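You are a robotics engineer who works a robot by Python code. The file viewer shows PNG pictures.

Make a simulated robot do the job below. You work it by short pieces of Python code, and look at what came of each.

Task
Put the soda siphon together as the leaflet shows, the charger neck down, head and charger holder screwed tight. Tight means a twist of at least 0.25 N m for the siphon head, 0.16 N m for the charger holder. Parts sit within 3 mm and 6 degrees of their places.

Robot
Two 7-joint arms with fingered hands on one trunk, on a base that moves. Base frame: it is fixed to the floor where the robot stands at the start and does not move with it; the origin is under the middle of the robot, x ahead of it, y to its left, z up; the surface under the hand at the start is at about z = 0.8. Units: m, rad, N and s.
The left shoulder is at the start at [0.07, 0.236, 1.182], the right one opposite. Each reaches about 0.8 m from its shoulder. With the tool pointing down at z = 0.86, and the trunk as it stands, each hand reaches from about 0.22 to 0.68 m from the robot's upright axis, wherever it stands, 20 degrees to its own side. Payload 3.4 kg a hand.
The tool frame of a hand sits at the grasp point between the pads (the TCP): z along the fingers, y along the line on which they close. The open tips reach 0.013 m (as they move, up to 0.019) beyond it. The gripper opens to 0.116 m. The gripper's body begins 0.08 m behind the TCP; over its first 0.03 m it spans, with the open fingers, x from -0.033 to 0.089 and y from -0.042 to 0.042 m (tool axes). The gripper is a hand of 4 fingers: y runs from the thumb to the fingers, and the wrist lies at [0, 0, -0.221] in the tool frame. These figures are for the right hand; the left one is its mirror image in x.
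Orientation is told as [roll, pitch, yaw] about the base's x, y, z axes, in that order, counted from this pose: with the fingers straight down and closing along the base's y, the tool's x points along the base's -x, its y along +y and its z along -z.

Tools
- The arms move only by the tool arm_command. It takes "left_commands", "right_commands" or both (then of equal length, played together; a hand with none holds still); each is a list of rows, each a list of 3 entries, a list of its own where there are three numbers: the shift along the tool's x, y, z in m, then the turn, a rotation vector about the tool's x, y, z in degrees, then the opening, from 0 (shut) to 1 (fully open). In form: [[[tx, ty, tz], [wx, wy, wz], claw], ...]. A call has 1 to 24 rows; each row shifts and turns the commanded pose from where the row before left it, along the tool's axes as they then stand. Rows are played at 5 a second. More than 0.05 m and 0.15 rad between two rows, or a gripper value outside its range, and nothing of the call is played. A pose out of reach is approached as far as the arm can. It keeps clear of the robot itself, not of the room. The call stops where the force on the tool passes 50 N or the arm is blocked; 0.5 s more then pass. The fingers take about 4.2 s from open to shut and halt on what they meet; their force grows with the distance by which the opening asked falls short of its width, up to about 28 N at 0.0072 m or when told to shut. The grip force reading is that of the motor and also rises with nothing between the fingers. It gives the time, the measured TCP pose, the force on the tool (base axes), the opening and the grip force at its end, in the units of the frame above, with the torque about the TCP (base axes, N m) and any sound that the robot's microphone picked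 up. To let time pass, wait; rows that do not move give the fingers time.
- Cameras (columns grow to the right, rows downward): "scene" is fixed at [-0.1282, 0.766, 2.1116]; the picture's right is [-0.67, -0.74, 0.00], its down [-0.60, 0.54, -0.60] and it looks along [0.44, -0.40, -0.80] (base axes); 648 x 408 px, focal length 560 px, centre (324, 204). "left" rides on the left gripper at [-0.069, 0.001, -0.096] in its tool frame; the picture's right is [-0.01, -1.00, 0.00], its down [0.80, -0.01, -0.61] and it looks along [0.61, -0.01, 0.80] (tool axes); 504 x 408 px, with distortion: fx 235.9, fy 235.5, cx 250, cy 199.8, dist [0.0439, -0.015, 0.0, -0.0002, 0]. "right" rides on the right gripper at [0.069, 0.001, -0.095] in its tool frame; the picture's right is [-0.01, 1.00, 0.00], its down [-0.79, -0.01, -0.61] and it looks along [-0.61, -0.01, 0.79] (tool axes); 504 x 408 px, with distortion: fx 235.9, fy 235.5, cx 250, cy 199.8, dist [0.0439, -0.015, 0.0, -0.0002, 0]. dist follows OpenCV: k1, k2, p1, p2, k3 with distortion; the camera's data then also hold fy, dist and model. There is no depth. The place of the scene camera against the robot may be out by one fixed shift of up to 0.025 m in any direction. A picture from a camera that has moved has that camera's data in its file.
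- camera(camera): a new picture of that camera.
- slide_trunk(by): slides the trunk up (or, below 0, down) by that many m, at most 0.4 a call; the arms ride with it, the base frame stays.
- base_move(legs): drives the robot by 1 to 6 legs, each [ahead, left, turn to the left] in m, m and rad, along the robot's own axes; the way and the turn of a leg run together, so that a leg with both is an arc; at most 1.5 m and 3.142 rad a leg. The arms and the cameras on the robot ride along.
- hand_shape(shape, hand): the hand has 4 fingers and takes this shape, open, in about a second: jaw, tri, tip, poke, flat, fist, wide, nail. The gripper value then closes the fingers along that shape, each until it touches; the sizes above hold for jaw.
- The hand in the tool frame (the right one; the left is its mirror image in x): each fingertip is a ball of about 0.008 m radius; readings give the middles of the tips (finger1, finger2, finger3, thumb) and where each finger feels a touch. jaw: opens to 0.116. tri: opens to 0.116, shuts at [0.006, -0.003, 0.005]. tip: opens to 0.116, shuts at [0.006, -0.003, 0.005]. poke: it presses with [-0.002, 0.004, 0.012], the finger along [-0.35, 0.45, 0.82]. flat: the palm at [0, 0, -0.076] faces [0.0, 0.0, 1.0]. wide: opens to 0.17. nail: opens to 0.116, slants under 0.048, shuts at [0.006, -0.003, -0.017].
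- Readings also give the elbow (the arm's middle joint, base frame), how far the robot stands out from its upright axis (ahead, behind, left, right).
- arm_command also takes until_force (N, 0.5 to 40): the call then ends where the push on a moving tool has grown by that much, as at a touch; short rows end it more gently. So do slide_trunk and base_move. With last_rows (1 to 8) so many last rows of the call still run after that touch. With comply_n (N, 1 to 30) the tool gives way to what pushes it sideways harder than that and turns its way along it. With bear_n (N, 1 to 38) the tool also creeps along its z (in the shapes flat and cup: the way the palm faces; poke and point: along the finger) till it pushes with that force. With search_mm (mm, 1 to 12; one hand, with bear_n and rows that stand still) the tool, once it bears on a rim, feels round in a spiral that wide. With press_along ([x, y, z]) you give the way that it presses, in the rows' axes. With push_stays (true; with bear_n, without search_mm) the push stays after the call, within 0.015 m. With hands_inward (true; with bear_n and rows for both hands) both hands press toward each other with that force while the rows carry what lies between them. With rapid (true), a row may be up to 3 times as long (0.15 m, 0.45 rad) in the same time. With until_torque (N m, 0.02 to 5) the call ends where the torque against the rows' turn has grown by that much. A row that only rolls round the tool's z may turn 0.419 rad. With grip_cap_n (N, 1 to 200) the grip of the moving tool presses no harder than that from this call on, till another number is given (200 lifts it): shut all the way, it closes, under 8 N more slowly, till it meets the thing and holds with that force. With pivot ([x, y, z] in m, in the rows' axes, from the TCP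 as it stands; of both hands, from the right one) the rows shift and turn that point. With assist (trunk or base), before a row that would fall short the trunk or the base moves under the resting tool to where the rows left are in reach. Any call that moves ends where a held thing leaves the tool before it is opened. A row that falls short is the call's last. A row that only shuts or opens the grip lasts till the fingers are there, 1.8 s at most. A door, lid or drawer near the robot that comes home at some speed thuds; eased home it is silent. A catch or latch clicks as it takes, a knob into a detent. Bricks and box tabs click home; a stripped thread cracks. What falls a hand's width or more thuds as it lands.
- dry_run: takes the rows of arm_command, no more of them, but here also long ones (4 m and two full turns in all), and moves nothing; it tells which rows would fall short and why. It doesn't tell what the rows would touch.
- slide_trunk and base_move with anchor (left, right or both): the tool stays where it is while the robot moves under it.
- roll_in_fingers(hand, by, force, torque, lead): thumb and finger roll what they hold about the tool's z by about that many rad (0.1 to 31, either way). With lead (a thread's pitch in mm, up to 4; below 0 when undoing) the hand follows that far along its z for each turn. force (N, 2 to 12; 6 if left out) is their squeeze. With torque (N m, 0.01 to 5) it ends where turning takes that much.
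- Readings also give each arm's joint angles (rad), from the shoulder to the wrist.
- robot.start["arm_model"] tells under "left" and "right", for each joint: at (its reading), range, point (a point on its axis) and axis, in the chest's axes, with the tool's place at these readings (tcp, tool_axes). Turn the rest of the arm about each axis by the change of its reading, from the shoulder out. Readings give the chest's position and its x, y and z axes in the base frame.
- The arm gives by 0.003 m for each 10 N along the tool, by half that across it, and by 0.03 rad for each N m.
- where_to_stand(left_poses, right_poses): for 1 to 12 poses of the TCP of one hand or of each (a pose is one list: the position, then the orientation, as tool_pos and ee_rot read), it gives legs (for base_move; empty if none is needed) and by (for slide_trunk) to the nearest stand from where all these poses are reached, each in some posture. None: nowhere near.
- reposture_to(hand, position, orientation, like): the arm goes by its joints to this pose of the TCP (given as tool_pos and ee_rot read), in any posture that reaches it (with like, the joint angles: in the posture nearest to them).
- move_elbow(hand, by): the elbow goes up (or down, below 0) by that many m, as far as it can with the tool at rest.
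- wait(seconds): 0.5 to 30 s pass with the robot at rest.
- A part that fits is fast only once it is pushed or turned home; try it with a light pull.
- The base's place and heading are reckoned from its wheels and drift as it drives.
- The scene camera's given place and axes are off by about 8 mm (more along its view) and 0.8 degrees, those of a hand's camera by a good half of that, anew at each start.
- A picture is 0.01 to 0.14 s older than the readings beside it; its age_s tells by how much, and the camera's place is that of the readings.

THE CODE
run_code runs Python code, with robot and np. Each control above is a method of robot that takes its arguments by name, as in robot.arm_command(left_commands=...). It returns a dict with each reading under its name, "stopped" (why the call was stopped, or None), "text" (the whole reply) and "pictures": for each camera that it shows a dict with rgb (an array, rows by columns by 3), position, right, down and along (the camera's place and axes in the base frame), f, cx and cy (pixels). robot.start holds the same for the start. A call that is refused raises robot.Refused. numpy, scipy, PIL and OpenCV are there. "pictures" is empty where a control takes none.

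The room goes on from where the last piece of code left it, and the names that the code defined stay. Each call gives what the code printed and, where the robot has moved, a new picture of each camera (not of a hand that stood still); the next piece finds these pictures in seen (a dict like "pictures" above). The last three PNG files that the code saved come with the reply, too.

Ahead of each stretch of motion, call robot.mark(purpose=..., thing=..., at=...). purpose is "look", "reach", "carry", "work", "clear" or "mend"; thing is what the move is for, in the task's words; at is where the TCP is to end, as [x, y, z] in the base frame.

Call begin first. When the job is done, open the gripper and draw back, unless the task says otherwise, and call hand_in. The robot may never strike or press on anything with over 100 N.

Request:
begin()

```text
The code runs in /workdir/runs/start0.
clock: 0.0
left_tool_pos: [0.2513, 0.5425, 1.1457]
left_ee_rot: [-0.001, 0.003, 0.0]
left_ft_force: [0.1, -0.8, -0.2]
left_wrist_torque: [0.03, -0.02, -0.03]
left_grip_width: 0.1159
left_grip_force: 0.1
left_shape: jaw
left_fingertips: [[-0.0186, 0.0664, 0.0048], [0.0188, 0.0653, 0.0052], [0.0192, -0.0663, 0.0052], [-0.0183, -0.0664, 0.0054]]
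left_joint angles: [0.836, 2.281, -0.67, 1.822, 2.087, -1.719, 1.363]
left_elbow: [-0.036, 0.456, 1.3085]
right_tool_pos: [0.522, -0.0164, 1.2195]
right_ee_rot: [-0.002, 0.001, -0.001]
right_ft_force: [-0.8, -0.6, -0.4]
right_wrist_torque: [0.0, -0.01, 0.0]
right_grip_width: 0.1159
right_grip_force: 0.0
right_shape: jaw
right_fingertips: [[0.0194, 0.0654, 0.0054], [-0.0194, 0.0662, 0.0048], [-0.0186, -0.0663, 0.0049], [0.0189, -0.0658, 0.005]]
right_joint angles: [2.175, -0.047, -1.784, 0.682, -1.0, 1.89, 2.328]
right_elbow: [0.2955, -0.1961, 1.3298]
trunk travel left (down, up): [-0.689, 0.251]
robot x, y, heading: [0.0006, -0.0009, 0.002]
stands out: [0.572, 0.263, 0.619, 0.289]
chest position: [0.002, 0.0035, 1.1817]
chest axes: [[1.0, 0.0, -0.0018], [0.0, 1.0, -0.0018], [0.0018, 0.0018, 1.0]]
at 0 s; pictures: scene, right, left
```

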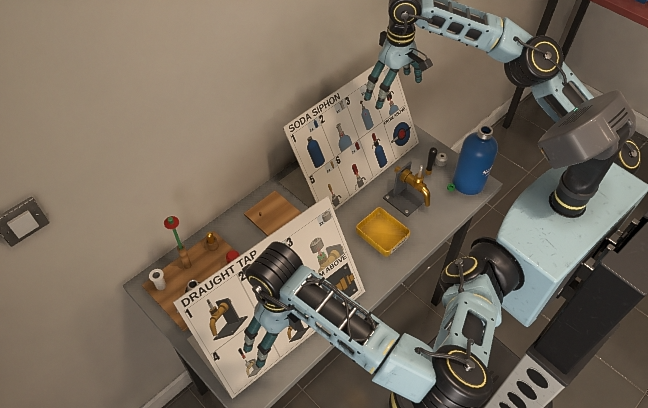

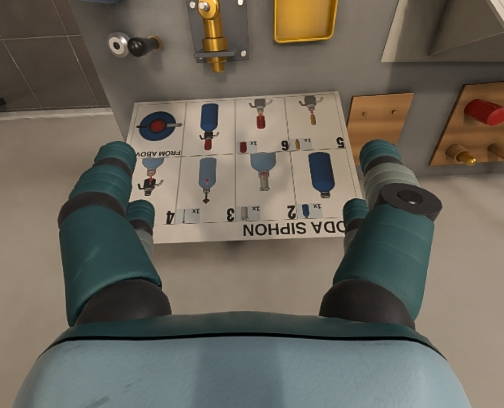

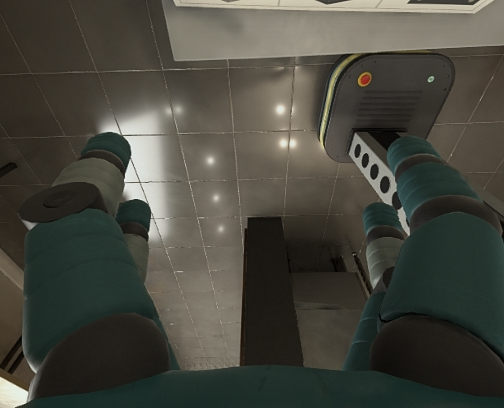

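```python
from PIL import Image
import cv2
print(robot.start.keys())
P=robot.start['pictures']
for k,v in P.items():
    print(k,{a:b for a,b in v.items() if a!='rgb'})
def crop(pic,x0,y0,x1,y1,s,name,rot=False):
    im=Image.fromarray(pic['rgb']).crop((x0,y0,x1,y1)).resize((int((x1-x0)*s),int((y1-y0)*s)),Image.LANCZOS)
    if rot: im=im.rotate(180)
    im.save(name)
crop(P['scene'],270,50,520,270,5,'a.png')
crop(P['right'],120,80,380,250,5,'b.png',True)
crop(P['scene'],110,170,380,408,5,'c.png')
print(robot.start['arm_model'])
```

```text
dict_keys(['stopped', 'text', 'clock', 'left_tool_pos', 'left_ee_rot', 'left_ft_force', 'left_wrist_torque', 'left_grip_width', 'left_grip_force', 'left_shape', 'left_fingertips', 'left_joint angles', 'left_elbow', 'right_tool_pos', 'right_ee_rot', 'right_ft_force', 'right_wrist_torque', 'right_grip_width', 'right_grip_force', 'right_shape', 'right_fingertips', 'right_joint angles', 'right_elbow', 'trunk travel left (down, up)', 'robot x, y, heading', 'stands out', 'chest position', 'chest axes', 'pictures', 'arm_model'])
scene {'position': array([-0.1282,  0.766 ,  2.1116]), 'right': array([-0.6703, -0.7421,  0.    ]), 'down': array([-0.5959,  0.5383, -0.596 ]), 'along': array([ 0.4423, -0.3995, -0.803 ]), 'f': 560.5, 'cx': 324.0, 'cy': 204.0, 'age_s': 0.038}
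right {'position': array([ 0.4538, -0.0165,  1.3159]), 'right': array([ 0.0102,  1.    , -0.0027]), 'down': array([ 0.796 , -0.0065,  0.6053]), 'along': array([ 0.6053, -0.0082, -0.796 ]), 'f': 235.9, 'cx': 250.0, 'cy': 199.8, 'fy': 235.5, 'dist': array([ 0.0439, -0.015 ,  0.    , -0.0002,  0.    ]), 'model': 'radial', 'age_s': 0.024}
left {'position': array([0.3213, 0.5443, 1.2412]), 'right': array([ 8.4e-03, -1.0e+00,  8.0e-04]), 'down': array([-0.7938, -0.0061,  0.6081]), 'along': array([-0.6082, -0.0058, -0.7939]), 'f': 235.9, 'cx': 250.0, 'cy': 199.8, 'fy': 235.5, 'dist': array([ 0.0439, -0.015 ,  0.    , -0.0002,  0.    ]), 'model': 'radial', 'age_s': 0.037}
{'left': {'at': [0.83654, 2.28149, -0.6709, 1.82177, 2.08811, -1.71915, 1.36223], 'range': [[-1.15192, 2.96706], [-0.40143, 2.56563], [-2.56563, 2.56563], [0.03491, 2.51327], [-2.86234, 2.86234], [-2.00713, 2.00713], [-3.00197, 3.00197]], 'point': [[0.0678, 0.1671, 0.0005], [0.0678, 0.234, 0.0006], [0.028, 0.2961, 0.0365], [-0.0398, 0.4527, 0.128], [0.0469, 0.4964, 0.1567], [0.2465, 0.5386, 0.1879], [0.2466, 0.5388, 0.1329]], 'axis': [[0.0, -1.0, -0.0018], [0.6687, -0.0013, 0.7436], [0.4851, -0.7571, -0.4376], [0.0256, 0.5125, -0.8583], [-0.9672, -0.2044, -0.1509], [0.207, -0.9783, -0.0018], [-0.0027, -0.0024, 1.0]], 'slides': [False, False, False, False, False, False, False], 'tcp': [0.2471, 0.5392, -0.0336], 'tool_axes': [[-1.0, 0.0, -0.0027], [0.0, 1.0, 0.0024], [0.0027, 0.0024, -1.0]]}, 'right': {'at': [2.1752, -0.04695, -1.78442, 0.68277, -0.99938, 1.88949, 2.32844], 'range': [[-1.15192, 2.96706], [-0.40143, 2.56563], [-2.56563, 2.56563], [0.03491, 2.51327], [-2.86234, 2.86234], [-2.00713, 2.00713], [-3.00197, 3.00197]], 'point': [[0.0678, -0.1713, -0.0001], [0.0678, -0.2382, -0.0002], [0.1352, -0.2344, 0.0465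], [0.2947, -0.1976, 0.1498], [0.3747, -0.1552, 0.1952], [0.5169, -0.0207, 0.2605], [0.5171, -0.0206, 0.2055]], 'axis': [[0.0, -1.0, -0.0018], [0.5697, 0.0015, -0.8218], [0.8209, 0.0459, 0.5692], [-0.565, 0.2103, 0.7979], [0.6893, 0.6518, 0.3163], [-0.687, 0.7266, -0.0002], [0.0025, 0.0021, -1.0]], 'slides': [False, False, False, False, False, False, False], 'tcp': [0.5175, -0.0203, 0.0391], 'tool_axes': [[-1.0, 0.0002, -0.0025], [0.0002, 1.0, 0.0021], [0.0025, 0.0021, -1.0]]}}
at 0 s; pictures: a.png, b.png, c.png
```

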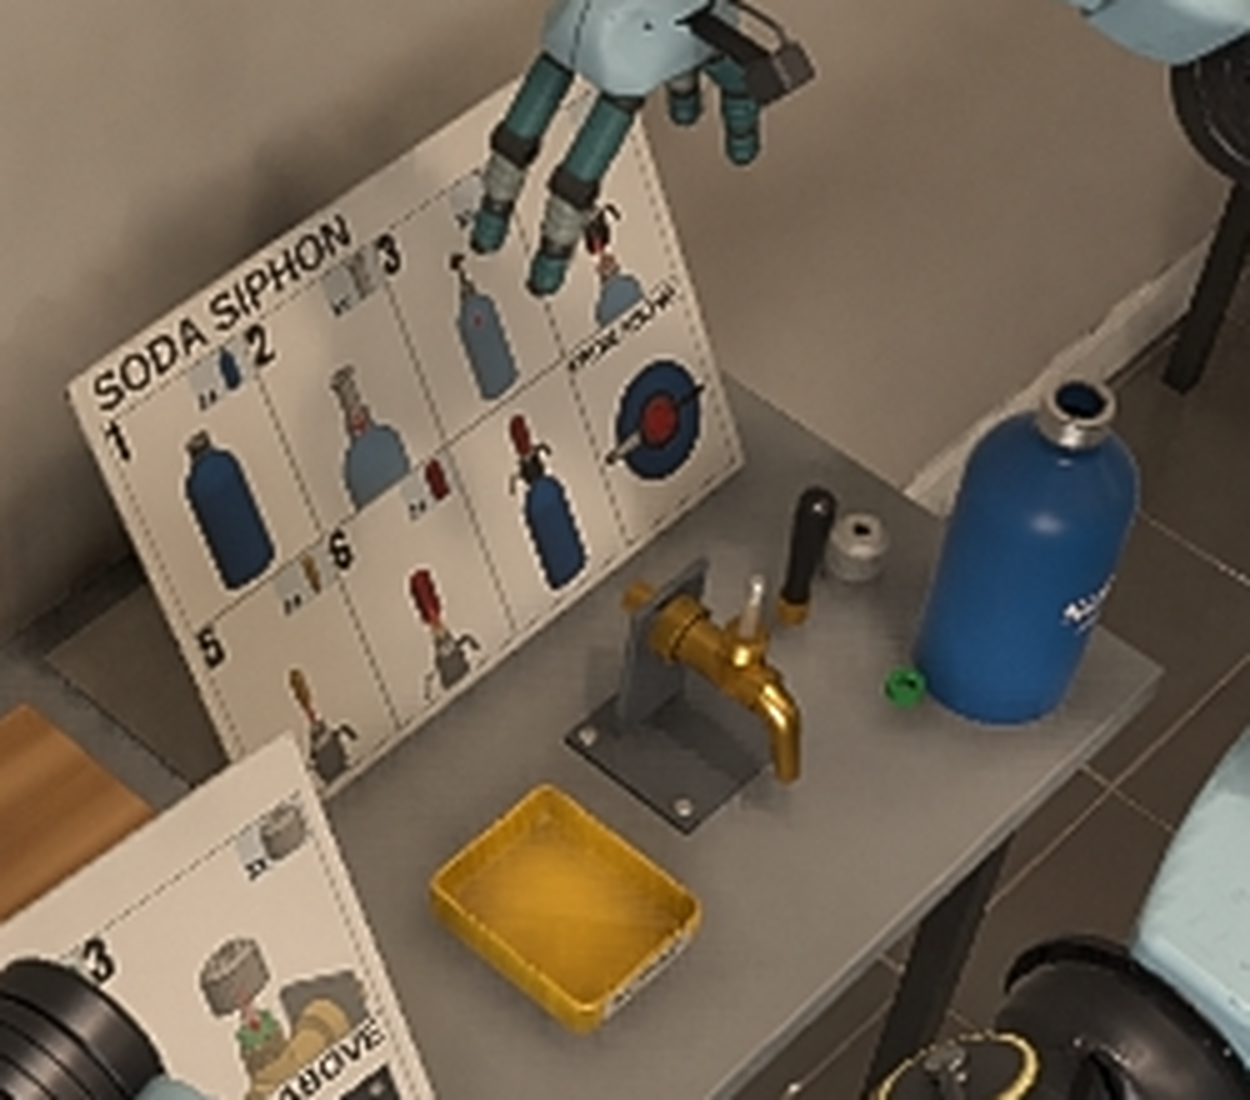

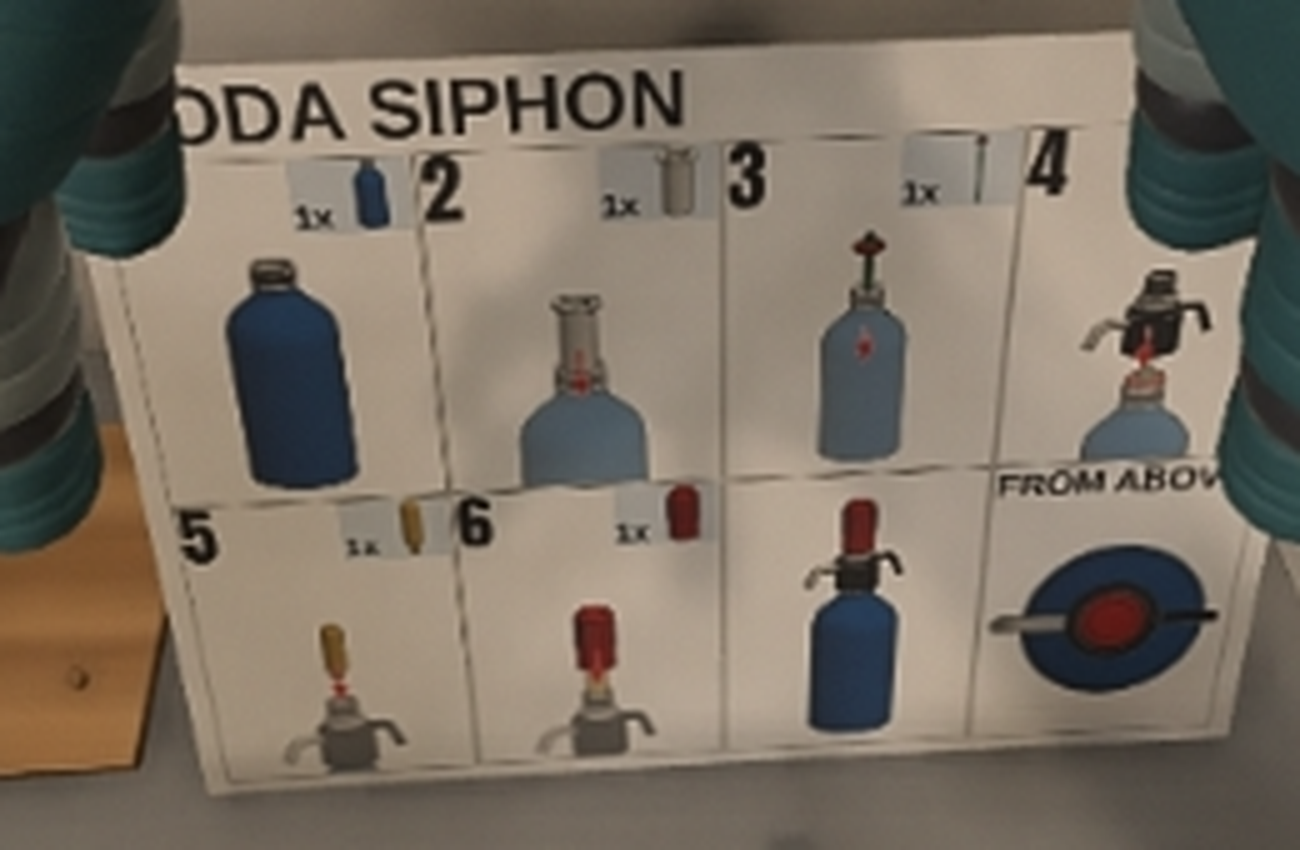

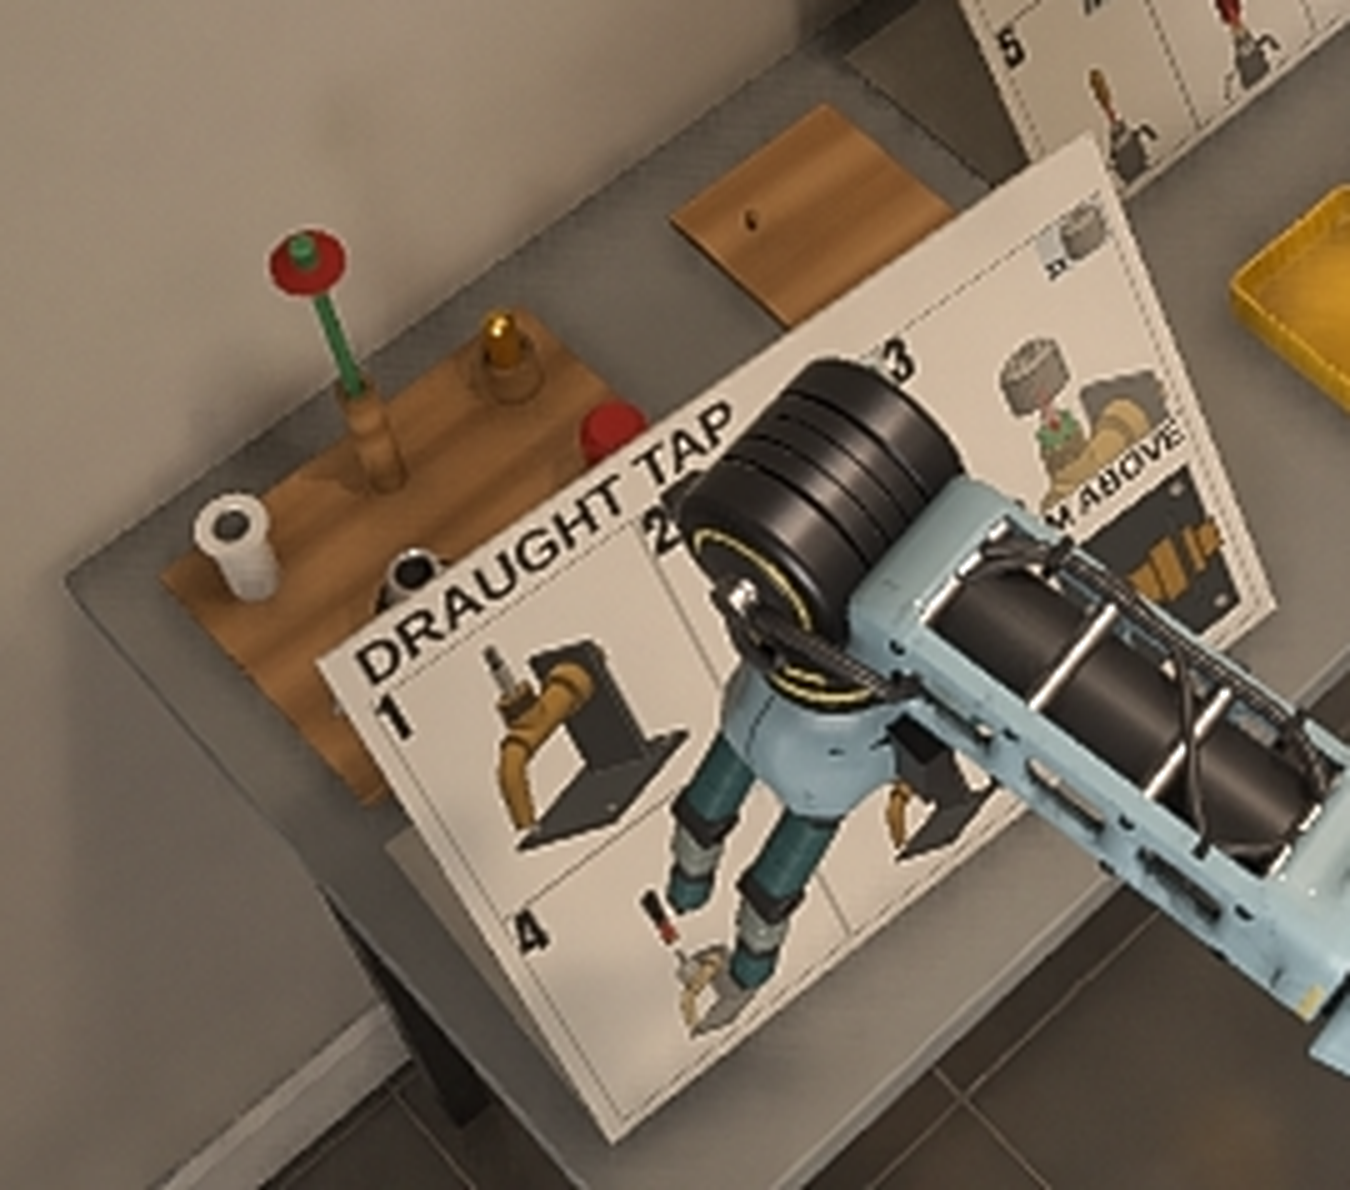

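```python
from scipy.spatial.transform import Rotation as Rot
np.set_printoptions(precision=4,suppress=True)
def ray(pic,u,v):
    if 'dist' in pic:
        K=np.array([[pic['f'],0,pic['cx']],[0,pic['fy'],pic['cy']],[0,0,1]])
        x,y=cv2.undistortPoints(np.array([[[u,v]]],float),K,np.array(pic['dist']))[0,0]
    else:
        x=(u-pic['cx'])/pic['f'];y=(v-pic['cy'])/pic['f']
    d=pic['along']+x*pic['right']+y*pic['down']
    return np.array(pic['position']),d/np.linalg.norm(d)
def onz(pic,u,v,z):
    o,d=ray(pic,u,v);return o+d*(z-o[2])/d[2]
def proj(pic,p):
    q=np.array(p)-pic['position']
    x=q@pic['right']/(q@pic['along']);y=q@pic['down']/(q@pic['along'])
    if 'dist' in pic:
        k1,k2,p1,p2,k3=pic['dist'];r2=x*x+y*y;s=1+k1*r2+k2*r2*r2
        x,y=x*s+2*p1*x*y+p2*(r2+2*x*x),y*s+p1*(r2+2*y*y)+2*p2*x*y
        return np.array([pic['cx']+pic['f']*x,pic['cy']+pic['fy']*y])
    return np.array([pic['cx']+pic['f']*x,pic['cy']+pic['f']*y])
def tri(*obs):
    A=np.zeros((3,3));b=np.zeros(3);R=[]
    for pic,u,v in obs:
        o,d=ray(pic,u,v);M=np.eye(3)-np.outer(d,d);A+=M;b+=M@o;R.append((o,M))
    p=np.linalg.solve(A,b)
    return p,[round(float(np.linalg.norm(M@(p-o))),4) for o,M in R]
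S=P['scene'];R0=P['right']
A=lambda x,y:(270+x/5,50+y/5)
C=lambda x,y:(110+x/5,170+y/5)
for n,uv in dict(tabFR=A(1162,672),tabBL=C(68,580),bottlebase=A(990,660),green=A(905,688),nut=A(857,560),handle=A(793,612),tap=A(670,750),tray=A(565,920),leaf1R=A(745,462),leaf1L=A(330,800),leaf2L=C(612,1142),leaf2R=C(1277,605),boardBL=C(163,578),boardBR=C(520,308),boardFL=C(365,805),white=C(253,585),riser=C(385,480),charger=C(512,385),sb1=C(672,215),sb2=C(825,103)).items():
    print(n,onz(S,*uv,0.8))
crop(R0,330,0,504,180,7,'a.png',True)
crop(R0,60,0,350,120,5,'b.png',True)
crop(P['left'],140,0,504,100,4,'c.png')
```

```text
tabFR [ 0.2907 -0.3316  0.8   ]
tabBL [0.7481 0.6843 0.8   ]
bottlebase [ 0.3655 -0.2624  0.8   ]
green [ 0.3858 -0.2081  0.8   ]
nut [ 0.4712 -0.2636  0.8   ]
handle [ 0.4698 -0.2029  0.8   ]
tap [ 0.448  -0.0702  0.8   ]
tray [0.4057 0.0609 0.8   ]
leaf1R [ 0.5728 -0.2734  0.8   ]
leaf1L [0.555  0.1022 0.8   ]
leaf2L [0.3202 0.6471 0.8   ]
leaf2R [0.3116 0.223  0.8   ]
boardBL [0.7157 0.6467 0.8   ]
boardBR [0.7298 0.4077 0.8   ]
boardFL [0.5372 0.639  0.8   ]
white [0.6804 0.6138 0.8   ]
riser [0.6872 0.5266 0.8   ]
charger [0.6909 0.4408 0.8   ]
sb1 [0.7239 0.3052 0.8   ]
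sb2 [0.7284 0.1882 0.8   ]
at 0 s; pictures: a.png, b.png, c.png
```

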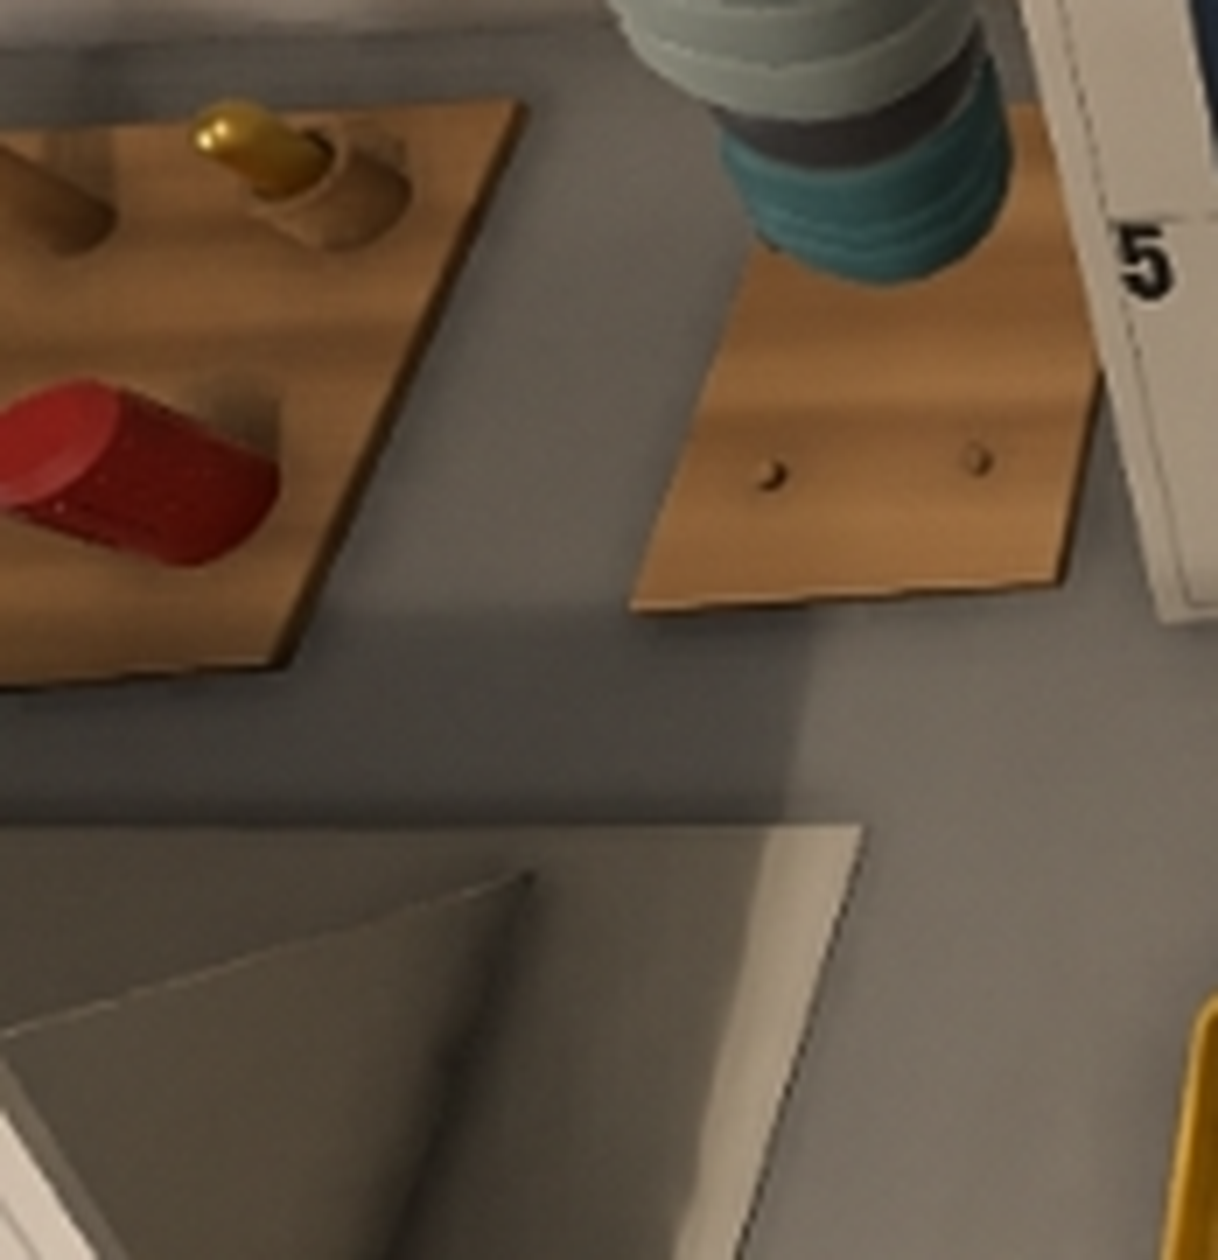

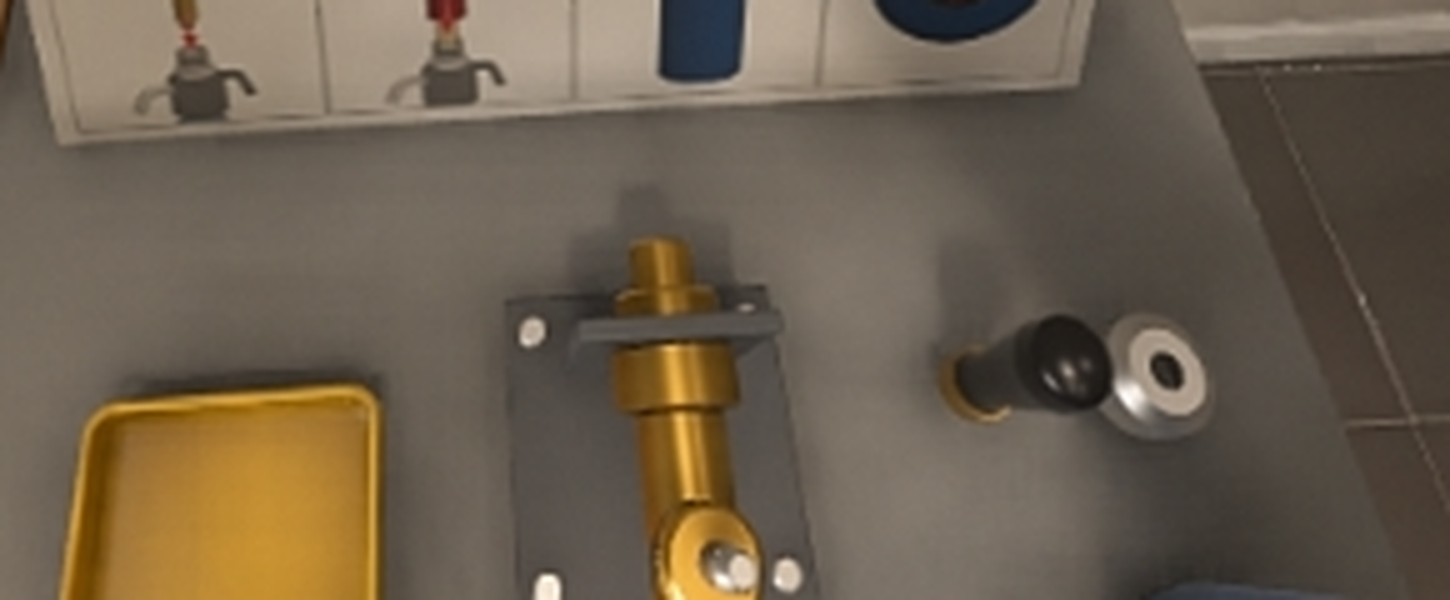

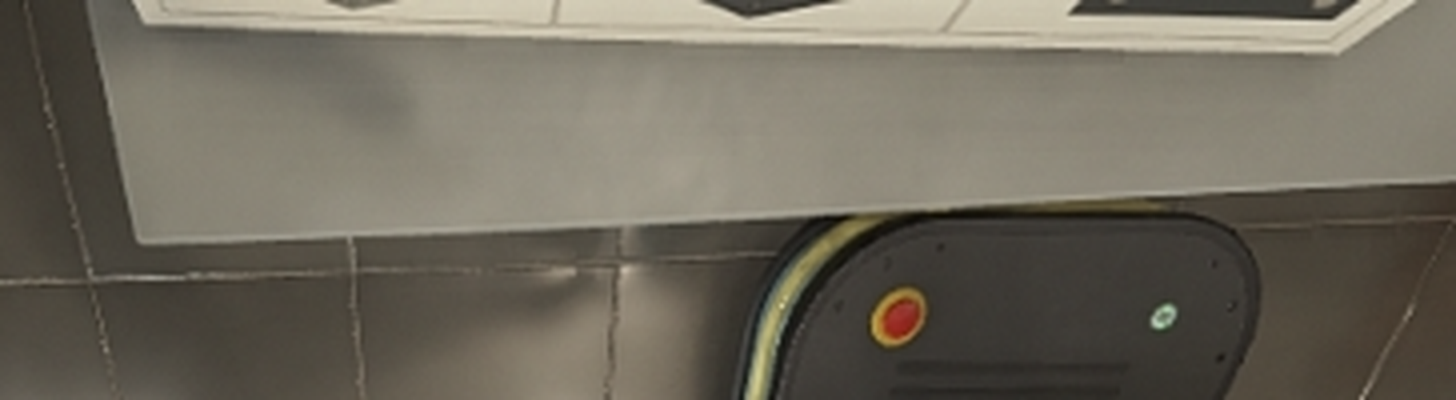

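```python
Ra=lambda x,y:(504-x/7,180-y/7)
Rb=lambda x,y:(350-x/5,120-y/5)
L0=P['left'];Lc=lambda x,y:(140+x/4,y/4)
for n,o in dict(leaf2TR=[(S,*C(1090,132)),(R0,*Ra(862,826))],
  leaf1BR=[(S,*A(745,462)),(R0,*Rb(1078,86))],
  boardBR=[(S,*C(520,308)),(R0,*Ra(520,100))],
  chargertop=[(S,*C(500,325)),(R0,*Ra(225,135))],
  redtop=[(S,*C(612,430)),(R0,*Ra(50,440))],
  nuttop=[(S,*A(860,530)),(R0,*Rb(1167,371))],
  handletop=[(S,*A(817,505)),(R0,*Rb(1063,362))],
  leaf2BL=[(S,*C(612,1142)),(L0,*Lc(143,24))],
  leaf2BR=[(S,*C(1277,605)),(L0,*Lc(1338,54))],
  screw=[(S,*A(587,736)),(R0,*Rb(533,331))],
  ).items():
    print(n,*tri(*o))
print('leaf2TL',onz(S,*C(318,660),1.06))
for z in (1.0,1.02,1.04,1.06,1.08): print(z,'bottle mouth',onz(S,*A(1080,402),z),'riser',onz(S,*C(308,262),z),'leaf1TL',onz(S,*A(68,387),z))
for z in (.85,.87,.89,.91): print(z,'white',onz(S,*C(232,524),z),'head',onz(S,*C(413,572),z))
print(onz(L0,*Lc(140,242),.8),onz(L0,*Lc(1450,180),.8))
```

```text
leaf2TR [0.5127 0.1613 0.9495] [0.0101, 0.0101]
leaf1BR [ 0.584  -0.2689  0.795 ] [0.0118, 0.0118]
boardBR [0.7354 0.4083 0.804 ] [0.0069, 0.0069]
chargertop [0.6929 0.439  0.8636] [0.0054, 0.0054]
redtop [0.6019 0.4342 0.8631] [0.0069, 0.0069]
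nuttop [ 0.4862 -0.2638  0.8113] [0.0112, 0.0112]
handletop [ 0.4806 -0.1967  0.8902] [0.0125, 0.0125]
leaf2BL [0.3276 0.6491 0.7884] [0.0045, 0.0045]
leaf2BR [0.3215 0.2114 0.7813] [0.0046, 0.0046]
screw [ 0.4971 -0.0362  0.8003] [0.0107, 0.0107]
leaf2TL [0.4722 0.6428 1.06  ]
1.0 bottle mouth [ 0.3731 -0.2841  1.    ] riser [0.6894 0.5227 1.    ] leaf1TL [0.7531 0.1196 1.    ]
1.02 bottle mouth [ 0.364  -0.2653  1.02  ] riser [0.6747 0.5271 1.02  ] leaf1TL [0.7372 0.1312 1.02  ]
1.04 bottle mouth [ 0.355  -0.2464  1.04  ] riser [0.66   0.5314 1.04  ] leaf1TL [0.7214 0.1429 1.04  ]
1.06 bottle mouth [ 0.346  -0.2275  1.06  ] riser [0.6452 0.5358 1.06  ] leaf1TL [0.7055 0.1545 1.06  ]
1.08 bottle mouth [ 0.337  -0.2086  1.08  ] riser [0.6305 0.5402 1.08  ] leaf1TL [0.6897 0.1661 1.08  ]
0.85 white [0.6869 0.6086 0.85  ] head [0.6016 0.5554 0.85  ]
0.87 white [0.674  0.6111 0.87  ] head [0.59   0.5587 0.87  ]
0.89 white [0.6611 0.6136 0.89  ] head [0.5785 0.5621 0.89  ]
0.91 white [0.6482 0.6161 0.91  ] head [0.5669 0.5654 0.91  ]
[0.2641 0.6636 0.8   ] [0.2863 0.1557 0.8   ]
at 0 s; pictures: none, as the robot has not moved
```

```python
def save(pic,name,s=2,gamma=1.0,rot=False):
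    a=(255*(pic['rgb']/255.)**gamma).astype(np.uint8)
    im=Image.fromarray(a);im=im.resize((int(im.width*s),int(im.height*s)),Image.LANCZOS)
    if rot: im=im.rotate(180)
    im.save(name)
save(S,'a.png',2.5,0.55);save(L0,'b.png',3,0.6)
for uv in [(322,140),(335,65),(350,55),(450,55),(455,85),(420,140),(335,160)]: print(uv,onz(L0,*uv,0.25),onz(L0,*uv,0.3))
print('leg',onz(S,437,303,0),onz(S,465,225,.6),onz(S,202,392,0))
print(robot.where_to_stand(left_poses=[[0.68,0.61,0.85,0,0,0],[0.69,0.44,0.85,0,0,0],[0.59,0.56,0.84,0,0,0],[0.365,-0.26,1.03,0,0,0],[0.365,-0.26,1.24,0,0,0]]))
```

```text
(322, 140) [-0.1029  0.2224  0.25  ] [-0.0815  0.2386  0.3   ]
(335, 65) [0.1833 0.2329 0.25  ] [0.1903 0.2486 0.3   ]
(350, 55) [0.2139 0.1871 0.25  ] [0.2193 0.2051 0.3   ]
(450, 55) [ 0.2125 -0.1638  0.25  ] [ 0.218  -0.1281  0.3   ]
(455, 85) [ 0.1155 -0.2334  0.25  ] [ 0.1259 -0.1942  0.3   ]
(420, 140) [-0.1032 -0.2018  0.25  ] [-0.0817 -0.1642  0.3   ]
(335, 160) [-0.2009  0.1428  0.25  ] [-0.1745  0.163   0.3   ]
leg [ 0.3412 -0.2896  0.    ] [ 0.3322 -0.2707  0.6   ] [0.6894 0.6451 0.    ]
{'stopped': None, 'text': 'legs: None\nby: None', 'legs': None, 'by': None, 'pictures': {}}
at 0 s; pictures: scene, a.png, b.png
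```

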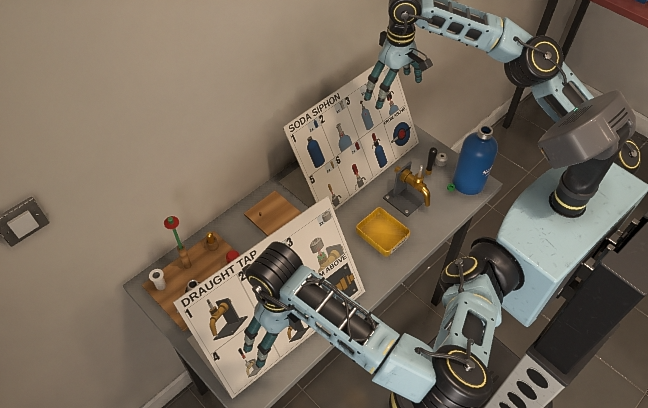

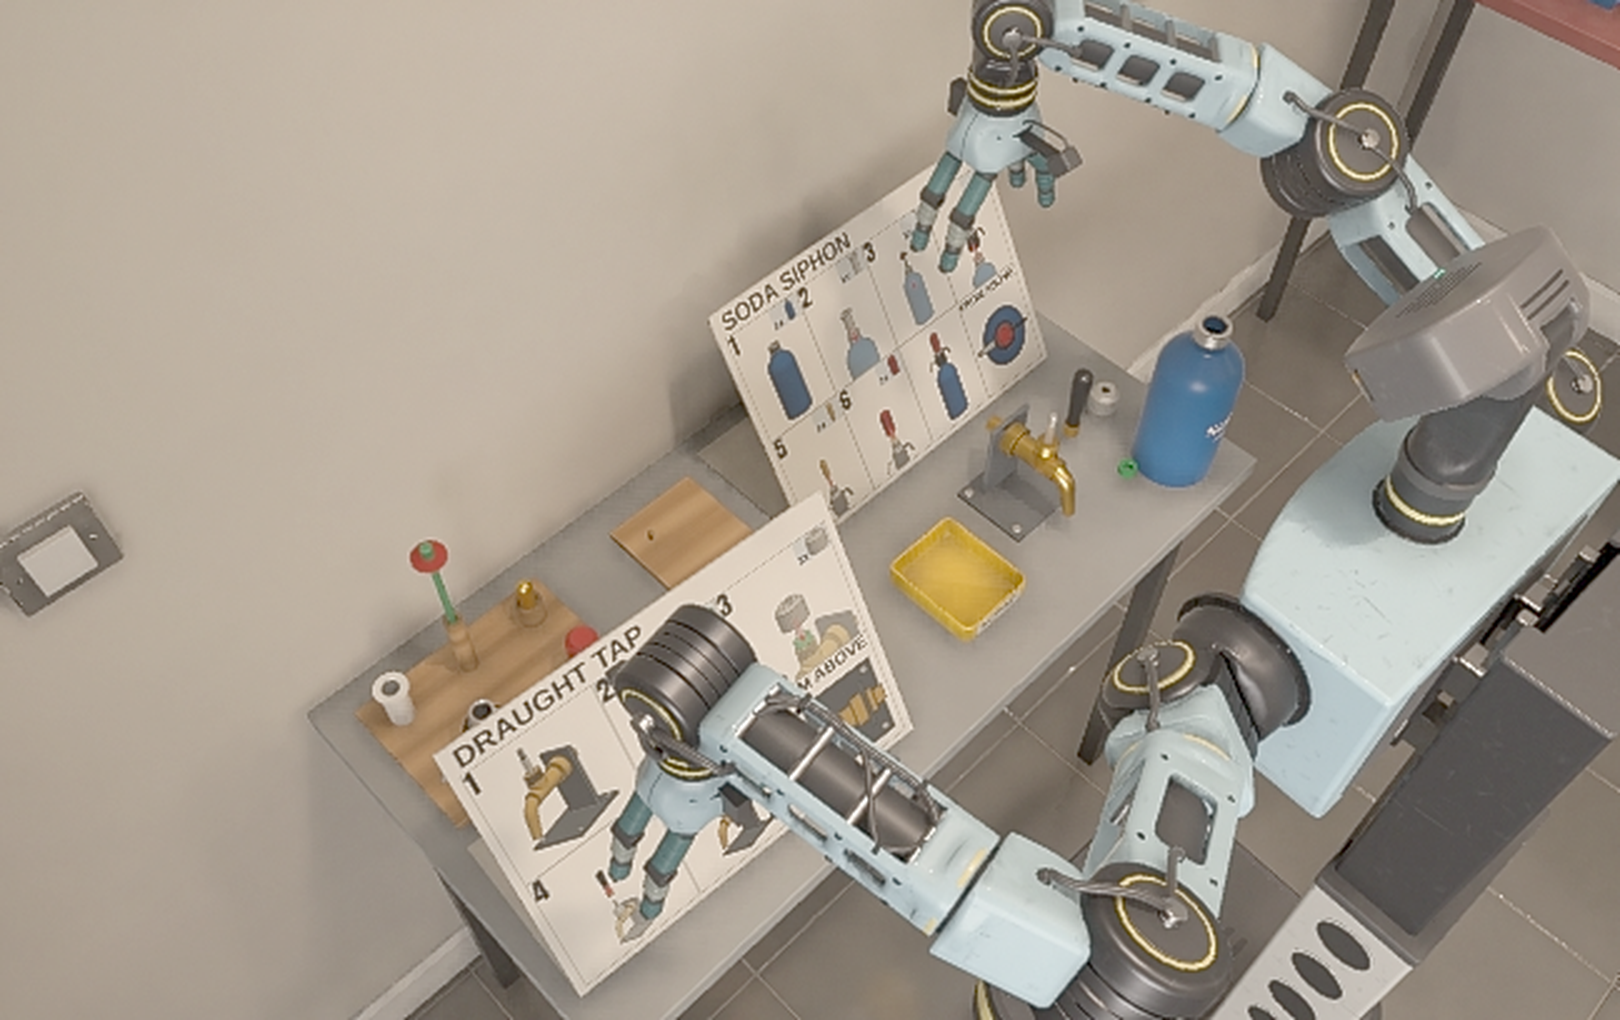

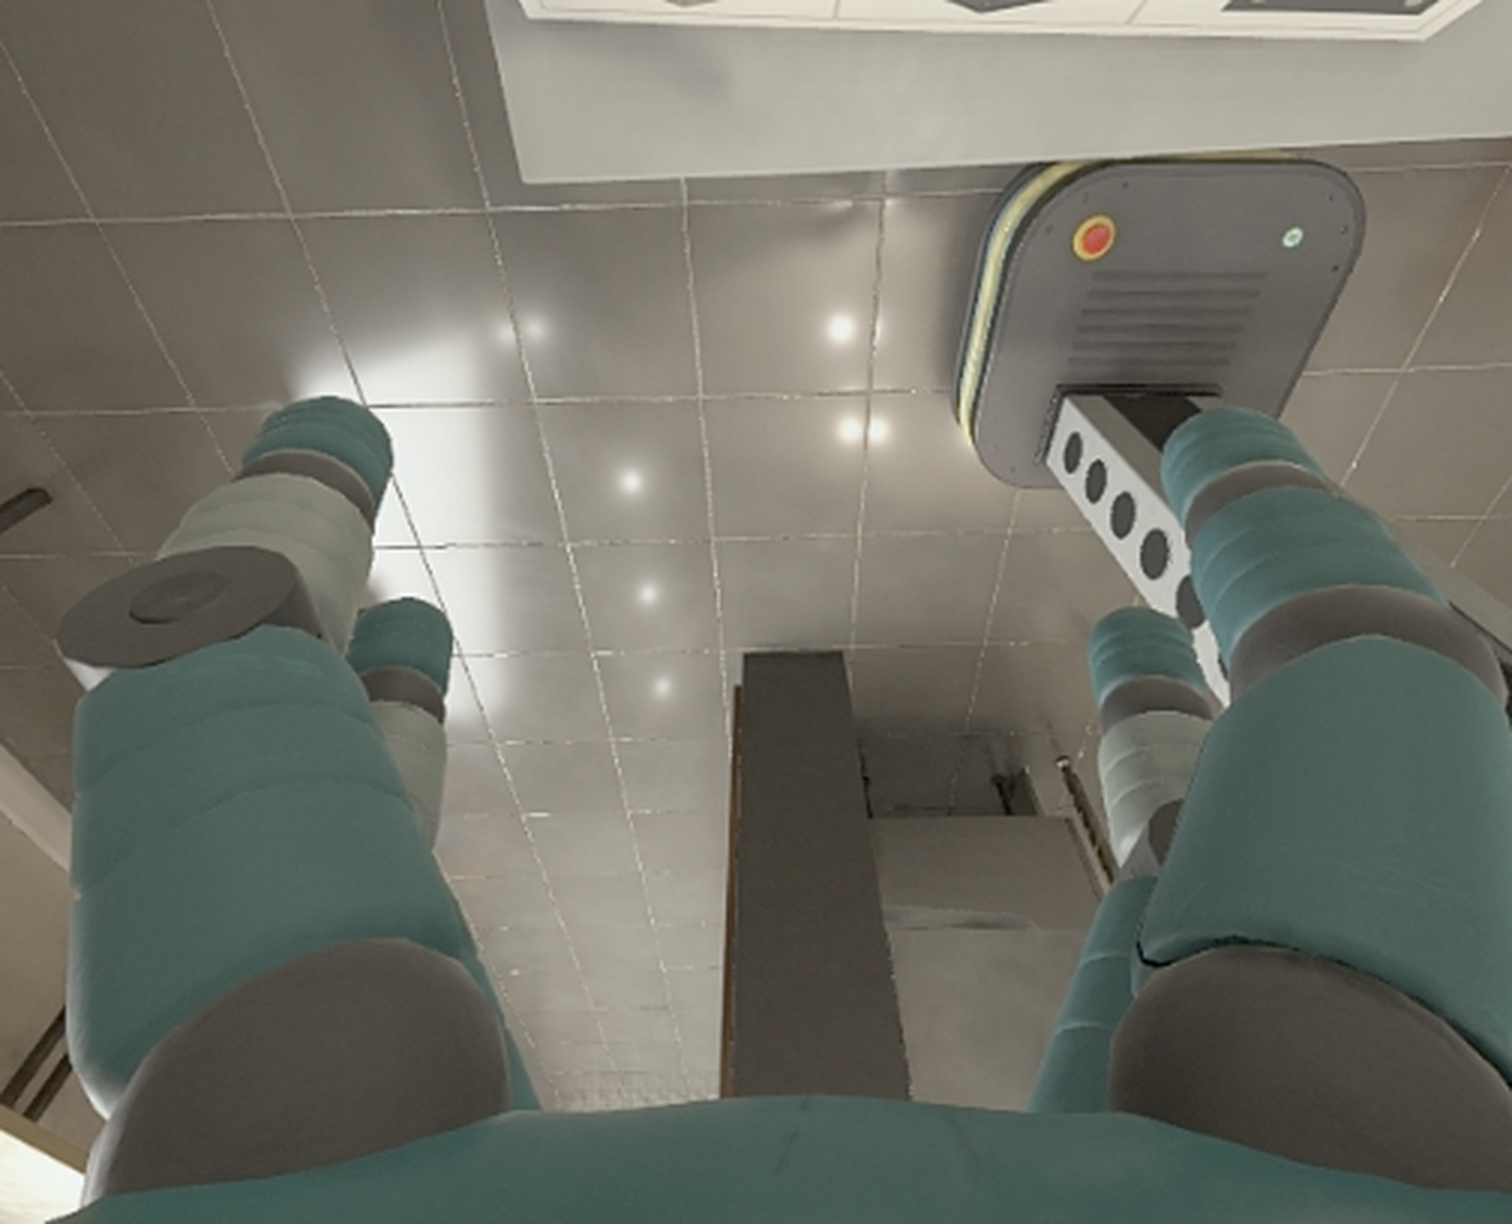

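```python
from scipy.optimize import least_squares
AM=robot.start['arm_model']
R_DOWN=np.diag([-1.,1,-1])
def Rz(a): return Rot.from_euler('z',a).as_matrix()
def Rof(rpy): return Rot.from_euler('xyz',rpy).as_matrix()@R_DOWN
def rpyof(R): return Rot.from_matrix(R@R_DOWN.T).as_euler('xyz')
def rod(a,t):
    K=np.array([[0,-a[2],a[1]],[a[2],0,-a[0]],[-a[1],a[0],0]]);return np.eye(3)+np.sin(t)*K+(1-np.cos(t))*K@K
for h in AM:
    AM[h]['ax']=[np.array(a)/np.linalg.norm(a) for a in AM[h]['axis']];AM[h]['pt']=[np.array(p) for p in AM[h]['point']]
def fk(h,q):
    m=AM[h];R=np.eye(3);t=np.zeros(3);pts=[]
    for i in range(7):
        p=m['pt'][i];pts.append(R@p+t)
        Ri=rod(m['ax'][i],q[i]-m['at'][i]);t=t+R@(p-Ri@p);R=R@Ri
    return R@np.array(m['tcp'])+t,R@np.array(m['tool_axes']).T,pts
def ik(h,p,R,stand,q0,w=0.01,qref=None):
    bx,by,hd,hz=stand;B=Rz(hd);o=np.array([bx,by,1.182+hz])
    pc=B.T@(np.array(p)-o);Rc=B.T@R
    rg=np.array(AM[h]['range']);mid=rg.mean(1) if qref is None else np.array(qref);hw=(rg[:,1]-rg[:,0])/2
    def f(q):
        a,b,_=fk(h,q);E=b@Rc.T
        return np.r_[(a-pc)*10,Rot.from_matrix(E).as_rotvec()*2,w*(q-mid)/hw]
    r=least_squares(f,np.clip(q0,rg[:,0]+1e-3,rg[:,1]-1e-3),bounds=(rg[:,0],rg[:,1]),max_nfev=150)
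    a,b,pts=fk(h,r.x)
    return r.x,np.linalg.norm(r.fun[:6]),B@pts[3]+o
for h in AM:
    p=AM[h]['pt'];print(np.linalg.norm(p[3]-p[1]),np.linalg.norm(p[5]-p[3]))
    q=np.array(AM[h]['at']);q[3]=.035;pts=fk(h,q)[2];print(np.linalg.norm(pts[5]-pts[1]), fk(h,np.zeros(7))[:2])
# bottle width
for a,b in [((925,600),(1100,650)),((957,480),(1135,520))]:
    o,d1=ray(S,*A(*a));o,d2=ray(S,*A(*b));an=np.arctan2(d1[1],d1[0])-np.arctan2(d2[1],d2[0]);print('dia',an*np.hypot(.365+.128,-.26-.766))
for stand in [(0.15,0.12,np.radians(-40),0.12),(0.2,0.1,np.radians(-35),0.14)]:
  print(stand)
  q=np.array([1.8,1.0,-1,1,0,1,0])
  for n,p in dict(white=(.68,.61,.85),riserup=(.69,.53,1.2),head=(.59,.56,.84),charger=(.69,.44,.85),red=(.6,.43,.85),mid=(.62,.1,1.2),bot=(.365,-.26,1.03),botup=(.365,-.26,1.24)).items():
    for q0 in ([1.8,1.0,1.5,1,0,1,0],[1.8,1.0,1.5,1,0,-1,0],AM['left']['at']):
        q,e,el=ik('left',p,Rof([0,0,np.radians(180)]),stand,np.array(q0,float))
        print(n,q.round(2),round(e,3),el.round(2))
```

```text
0.27502401713304964 0.3048516196447052
0.5779415895428283 (array([ 0.0694,  0.2356, -0.7979]), array([[-0.    ,  1.    ,  0.0019],
       [ 1.    ,  0.    ,  0.0018],
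       [ 0.0018,  0.0019, -1.    ]]))
0.2750126724352898 0.3048293621028001
0.5779035366385165 (array([ 0.0691, -0.2367, -0.7986]), array([[-0.    ,  1.    ,  0.0017],
       [ 1.    ,  0.    ,  0.0018],
       [ 0.0018,  0.0017, -1.    ]]))
dia 0.1040683075689047
dia 0.09859987107491261
(0.15, 0.12, np.float64(-0.6981317007977318), 0.12)
white [1.95 1.4  2.57 0.99 0.32 0.67 0.59] 0.0 [0.56 0.44 1.29]
white [1.95 1.4  2.57 0.99 0.32 0.67 0.59] 0.0 [0.56 0.44 1.29]
white [ 0.61  1.65 -2.01  0.99  2.86 -0.67 -2.26] 0.0 [0.52 0.47 1.29]
riserup [2.07 0.46 1.38 1.56 1.13 1.54 0.21] 0.0 [0.6  0.24 1.42]
riserup [2.07 0.46 1.38 1.56 1.13 1.54 0.21] 0.0 [0.6  0.24 1.42]
riserup [ 1.18  2.28 -1.13  1.56  1.82 -1.7  -1.52] 0.0 [0.39 0.52 1.37]
head [ 2.21  1.23  2.16  1.54  0.98  0.43 -0.04] 0.0 [0.57 0.42 1.33]
head [ 2.21  1.23  2.16  1.54  0.98  0.43 -0.04] 0.0 [0.57 0.42 1.33]
head [ 0.    1.82 -1.62  1.54  0.13  0.29  0.56] 0.0 [0.53 0.46 1.34]
charger [1.99 0.9  2.51 1.57 0.83 0.39 0.45] 0.0 [0.61 0.33 1.35]
charger [1.99 0.9  2.51 1.57 0.83 0.39 0.45] 0.0 [0.61 0.33 1.35]
charger [ 0.41  1.76 -1.46  1.57  1.9  -0.55 -1.23] 0.0 [0.52 0.47 1.33]
red [ 2.42  1.08  2.28  1.91  1.21  0.07 -0.2 ] 0.0 [0.58 0.39 1.37]
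red [2.52 1.12 2.23 1.91 0.51 0.03 0.45] 0.0 [0.57 0.4  1.37]
red [ 0.26  1.89 -1.52  1.91  1.54 -0.3  -0.83] 0.0 [0.51 0.47 1.36]
mid [ 2.82 -0.4   2.57  2.06  0.64  1.18  1.46] 0.282 [0.37 0.12 1.54]
mid [ 2.97  0.12  2.57  2.51 -1.42 -0.35  3.  ] 1.635 [0.44 0.25 1.56]
mid [-0.22  2.1   0.45  2.13  2.11 -1.45 -0.17] 0.0 [0.54 0.39 1.44]
bot [ 1.38 -0.4   2.57  0.03  1.05  1.64  2.62] 1.719 [0.48 0.02 1.23]
bot [ 1.77 -0.4   2.57  2.02 -1.14 -1.73  3.  ] 3.883 [0.49 0.02 1.33]
bot [ 1.17 -0.28 -1.27  1.13  1.04 -1.75  0.43] 0.0 [0.47 0.02 1.21]
botup [ 1.88 -0.4   2.57  0.03  1.23  2.    2.85] 1.665 [0.49 0.02 1.36]
botup [ 2.49 -0.4   2.57  2.51 -1.46 -1.74  3.  ] 4.093 [0.43 0.07 1.49]
botup [ 1.68 -0.38 -1.08  0.95  1.38 -1.99  0.44] 0.0 [0.46 0.   1.34]
(0.2, 0.1, np.float64(-0.6108652381980153), 0.14)
white [2.06 1.43 2.57 1.08 0.17 0.56 0.59] 0.0 [0.57 0.46 1.31]
white [ 1.32  0.95  2.47  1.23 -1.57 -0.85  3.  ] 0.203 [0.63 0.37 1.27]
white [ 0.31  1.64 -1.73  1.08  2.86 -0.57 -2.3 ] 0.0 [0.55 0.48 1.31]
riserup [2.06 0.36 1.43 1.72 1.12 1.46 0.09] 0.0 [0.64 0.23 1.44]
riserup [2.06 0.36 1.43 1.72 1.12 1.46 0.09] 0.0 [0.64 0.23 1.44]
riserup [ 1.16  2.35 -1.19  1.72  1.87 -1.61 -1.53] 0.0 [0.39 0.52 1.4 ]
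head [ 2.3   1.3   2.17  1.56  0.94  0.32 -0.15] 0.0 [0.58 0.45 1.34]
head [ 1.37  0.87  2.47  1.56 -1.41 -0.83  2.77] 0.0 [0.64 0.34 1.27]
head [ 1.1   1.93 -2.37  1.56  2.06 -0.36 -1.75] 0.0 [0.48 0.51 1.34]
charger [1.84 0.79 2.57 1.65 1.26 0.39 0.06] 0.0 [0.66 0.32 1.35]
charger [ 2.3   1.19  2.57  1.65 -0.59  0.21  1.51] 0.0 [0.6  0.42 1.36]
charger [ 0.3   1.73 -1.4   1.65  1.74 -0.48 -1.12] 0.0 [0.55 0.48 1.34]
red [ 1.82  0.77  2.52  1.95  1.93  0.47 -0.66] 0.0 [0.66 0.31 1.35]
red [ 2.5   1.19  2.27  1.95  0.28 -0.08  0.57] 0.0 [0.59 0.43 1.38]
red [ 0.    1.84 -1.35  1.95  1.15 -0.24 -0.46] 0.0 [0.55 0.47 1.37]
mid [ 2.84 -0.4   2.57  2.19  0.74  1.19  1.26] 0.625 [0.42 0.12 1.56]
mid [ 2.75 -0.09  2.57  2.51 -1.51 -0.7   3.  ] 1.704 [0.49 0.17 1.57]
mid [-0.26  2.15  0.51  2.28  2.12 -1.35 -0.09] 0.0 [0.57 0.4  1.47]
bot [ 1.25 -0.4   2.57  0.03  1.15  1.62  2.48] 2.264 [0.53 0.04 1.22]
bot [ 1.71 -0.4   2.57  2.15 -1.22 -1.81  3.  ] 4.146 [0.55 0.03 1.33]
bot [ 1.23 -0.4  -1.48  1.13  1.19 -1.63  0.55] 0.0 [0.5  0.01 1.24]
botup [ 2.83 -0.4   2.57  2.51  1.25  1.68  0.86] 4.025 [0.42 0.12 1.56]
botup [ 2.38 -0.4   2.57  2.51 -1.57 -1.81  3.  ] 4.292 [0.5  0.07 1.49]
botup [-1.15  2.57  1.53  2.16  1.91 -0.94  0.63] 1.778 [0.64 0.23 1.42]
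at 0 s; pictures: none, as the robot has not moved
```

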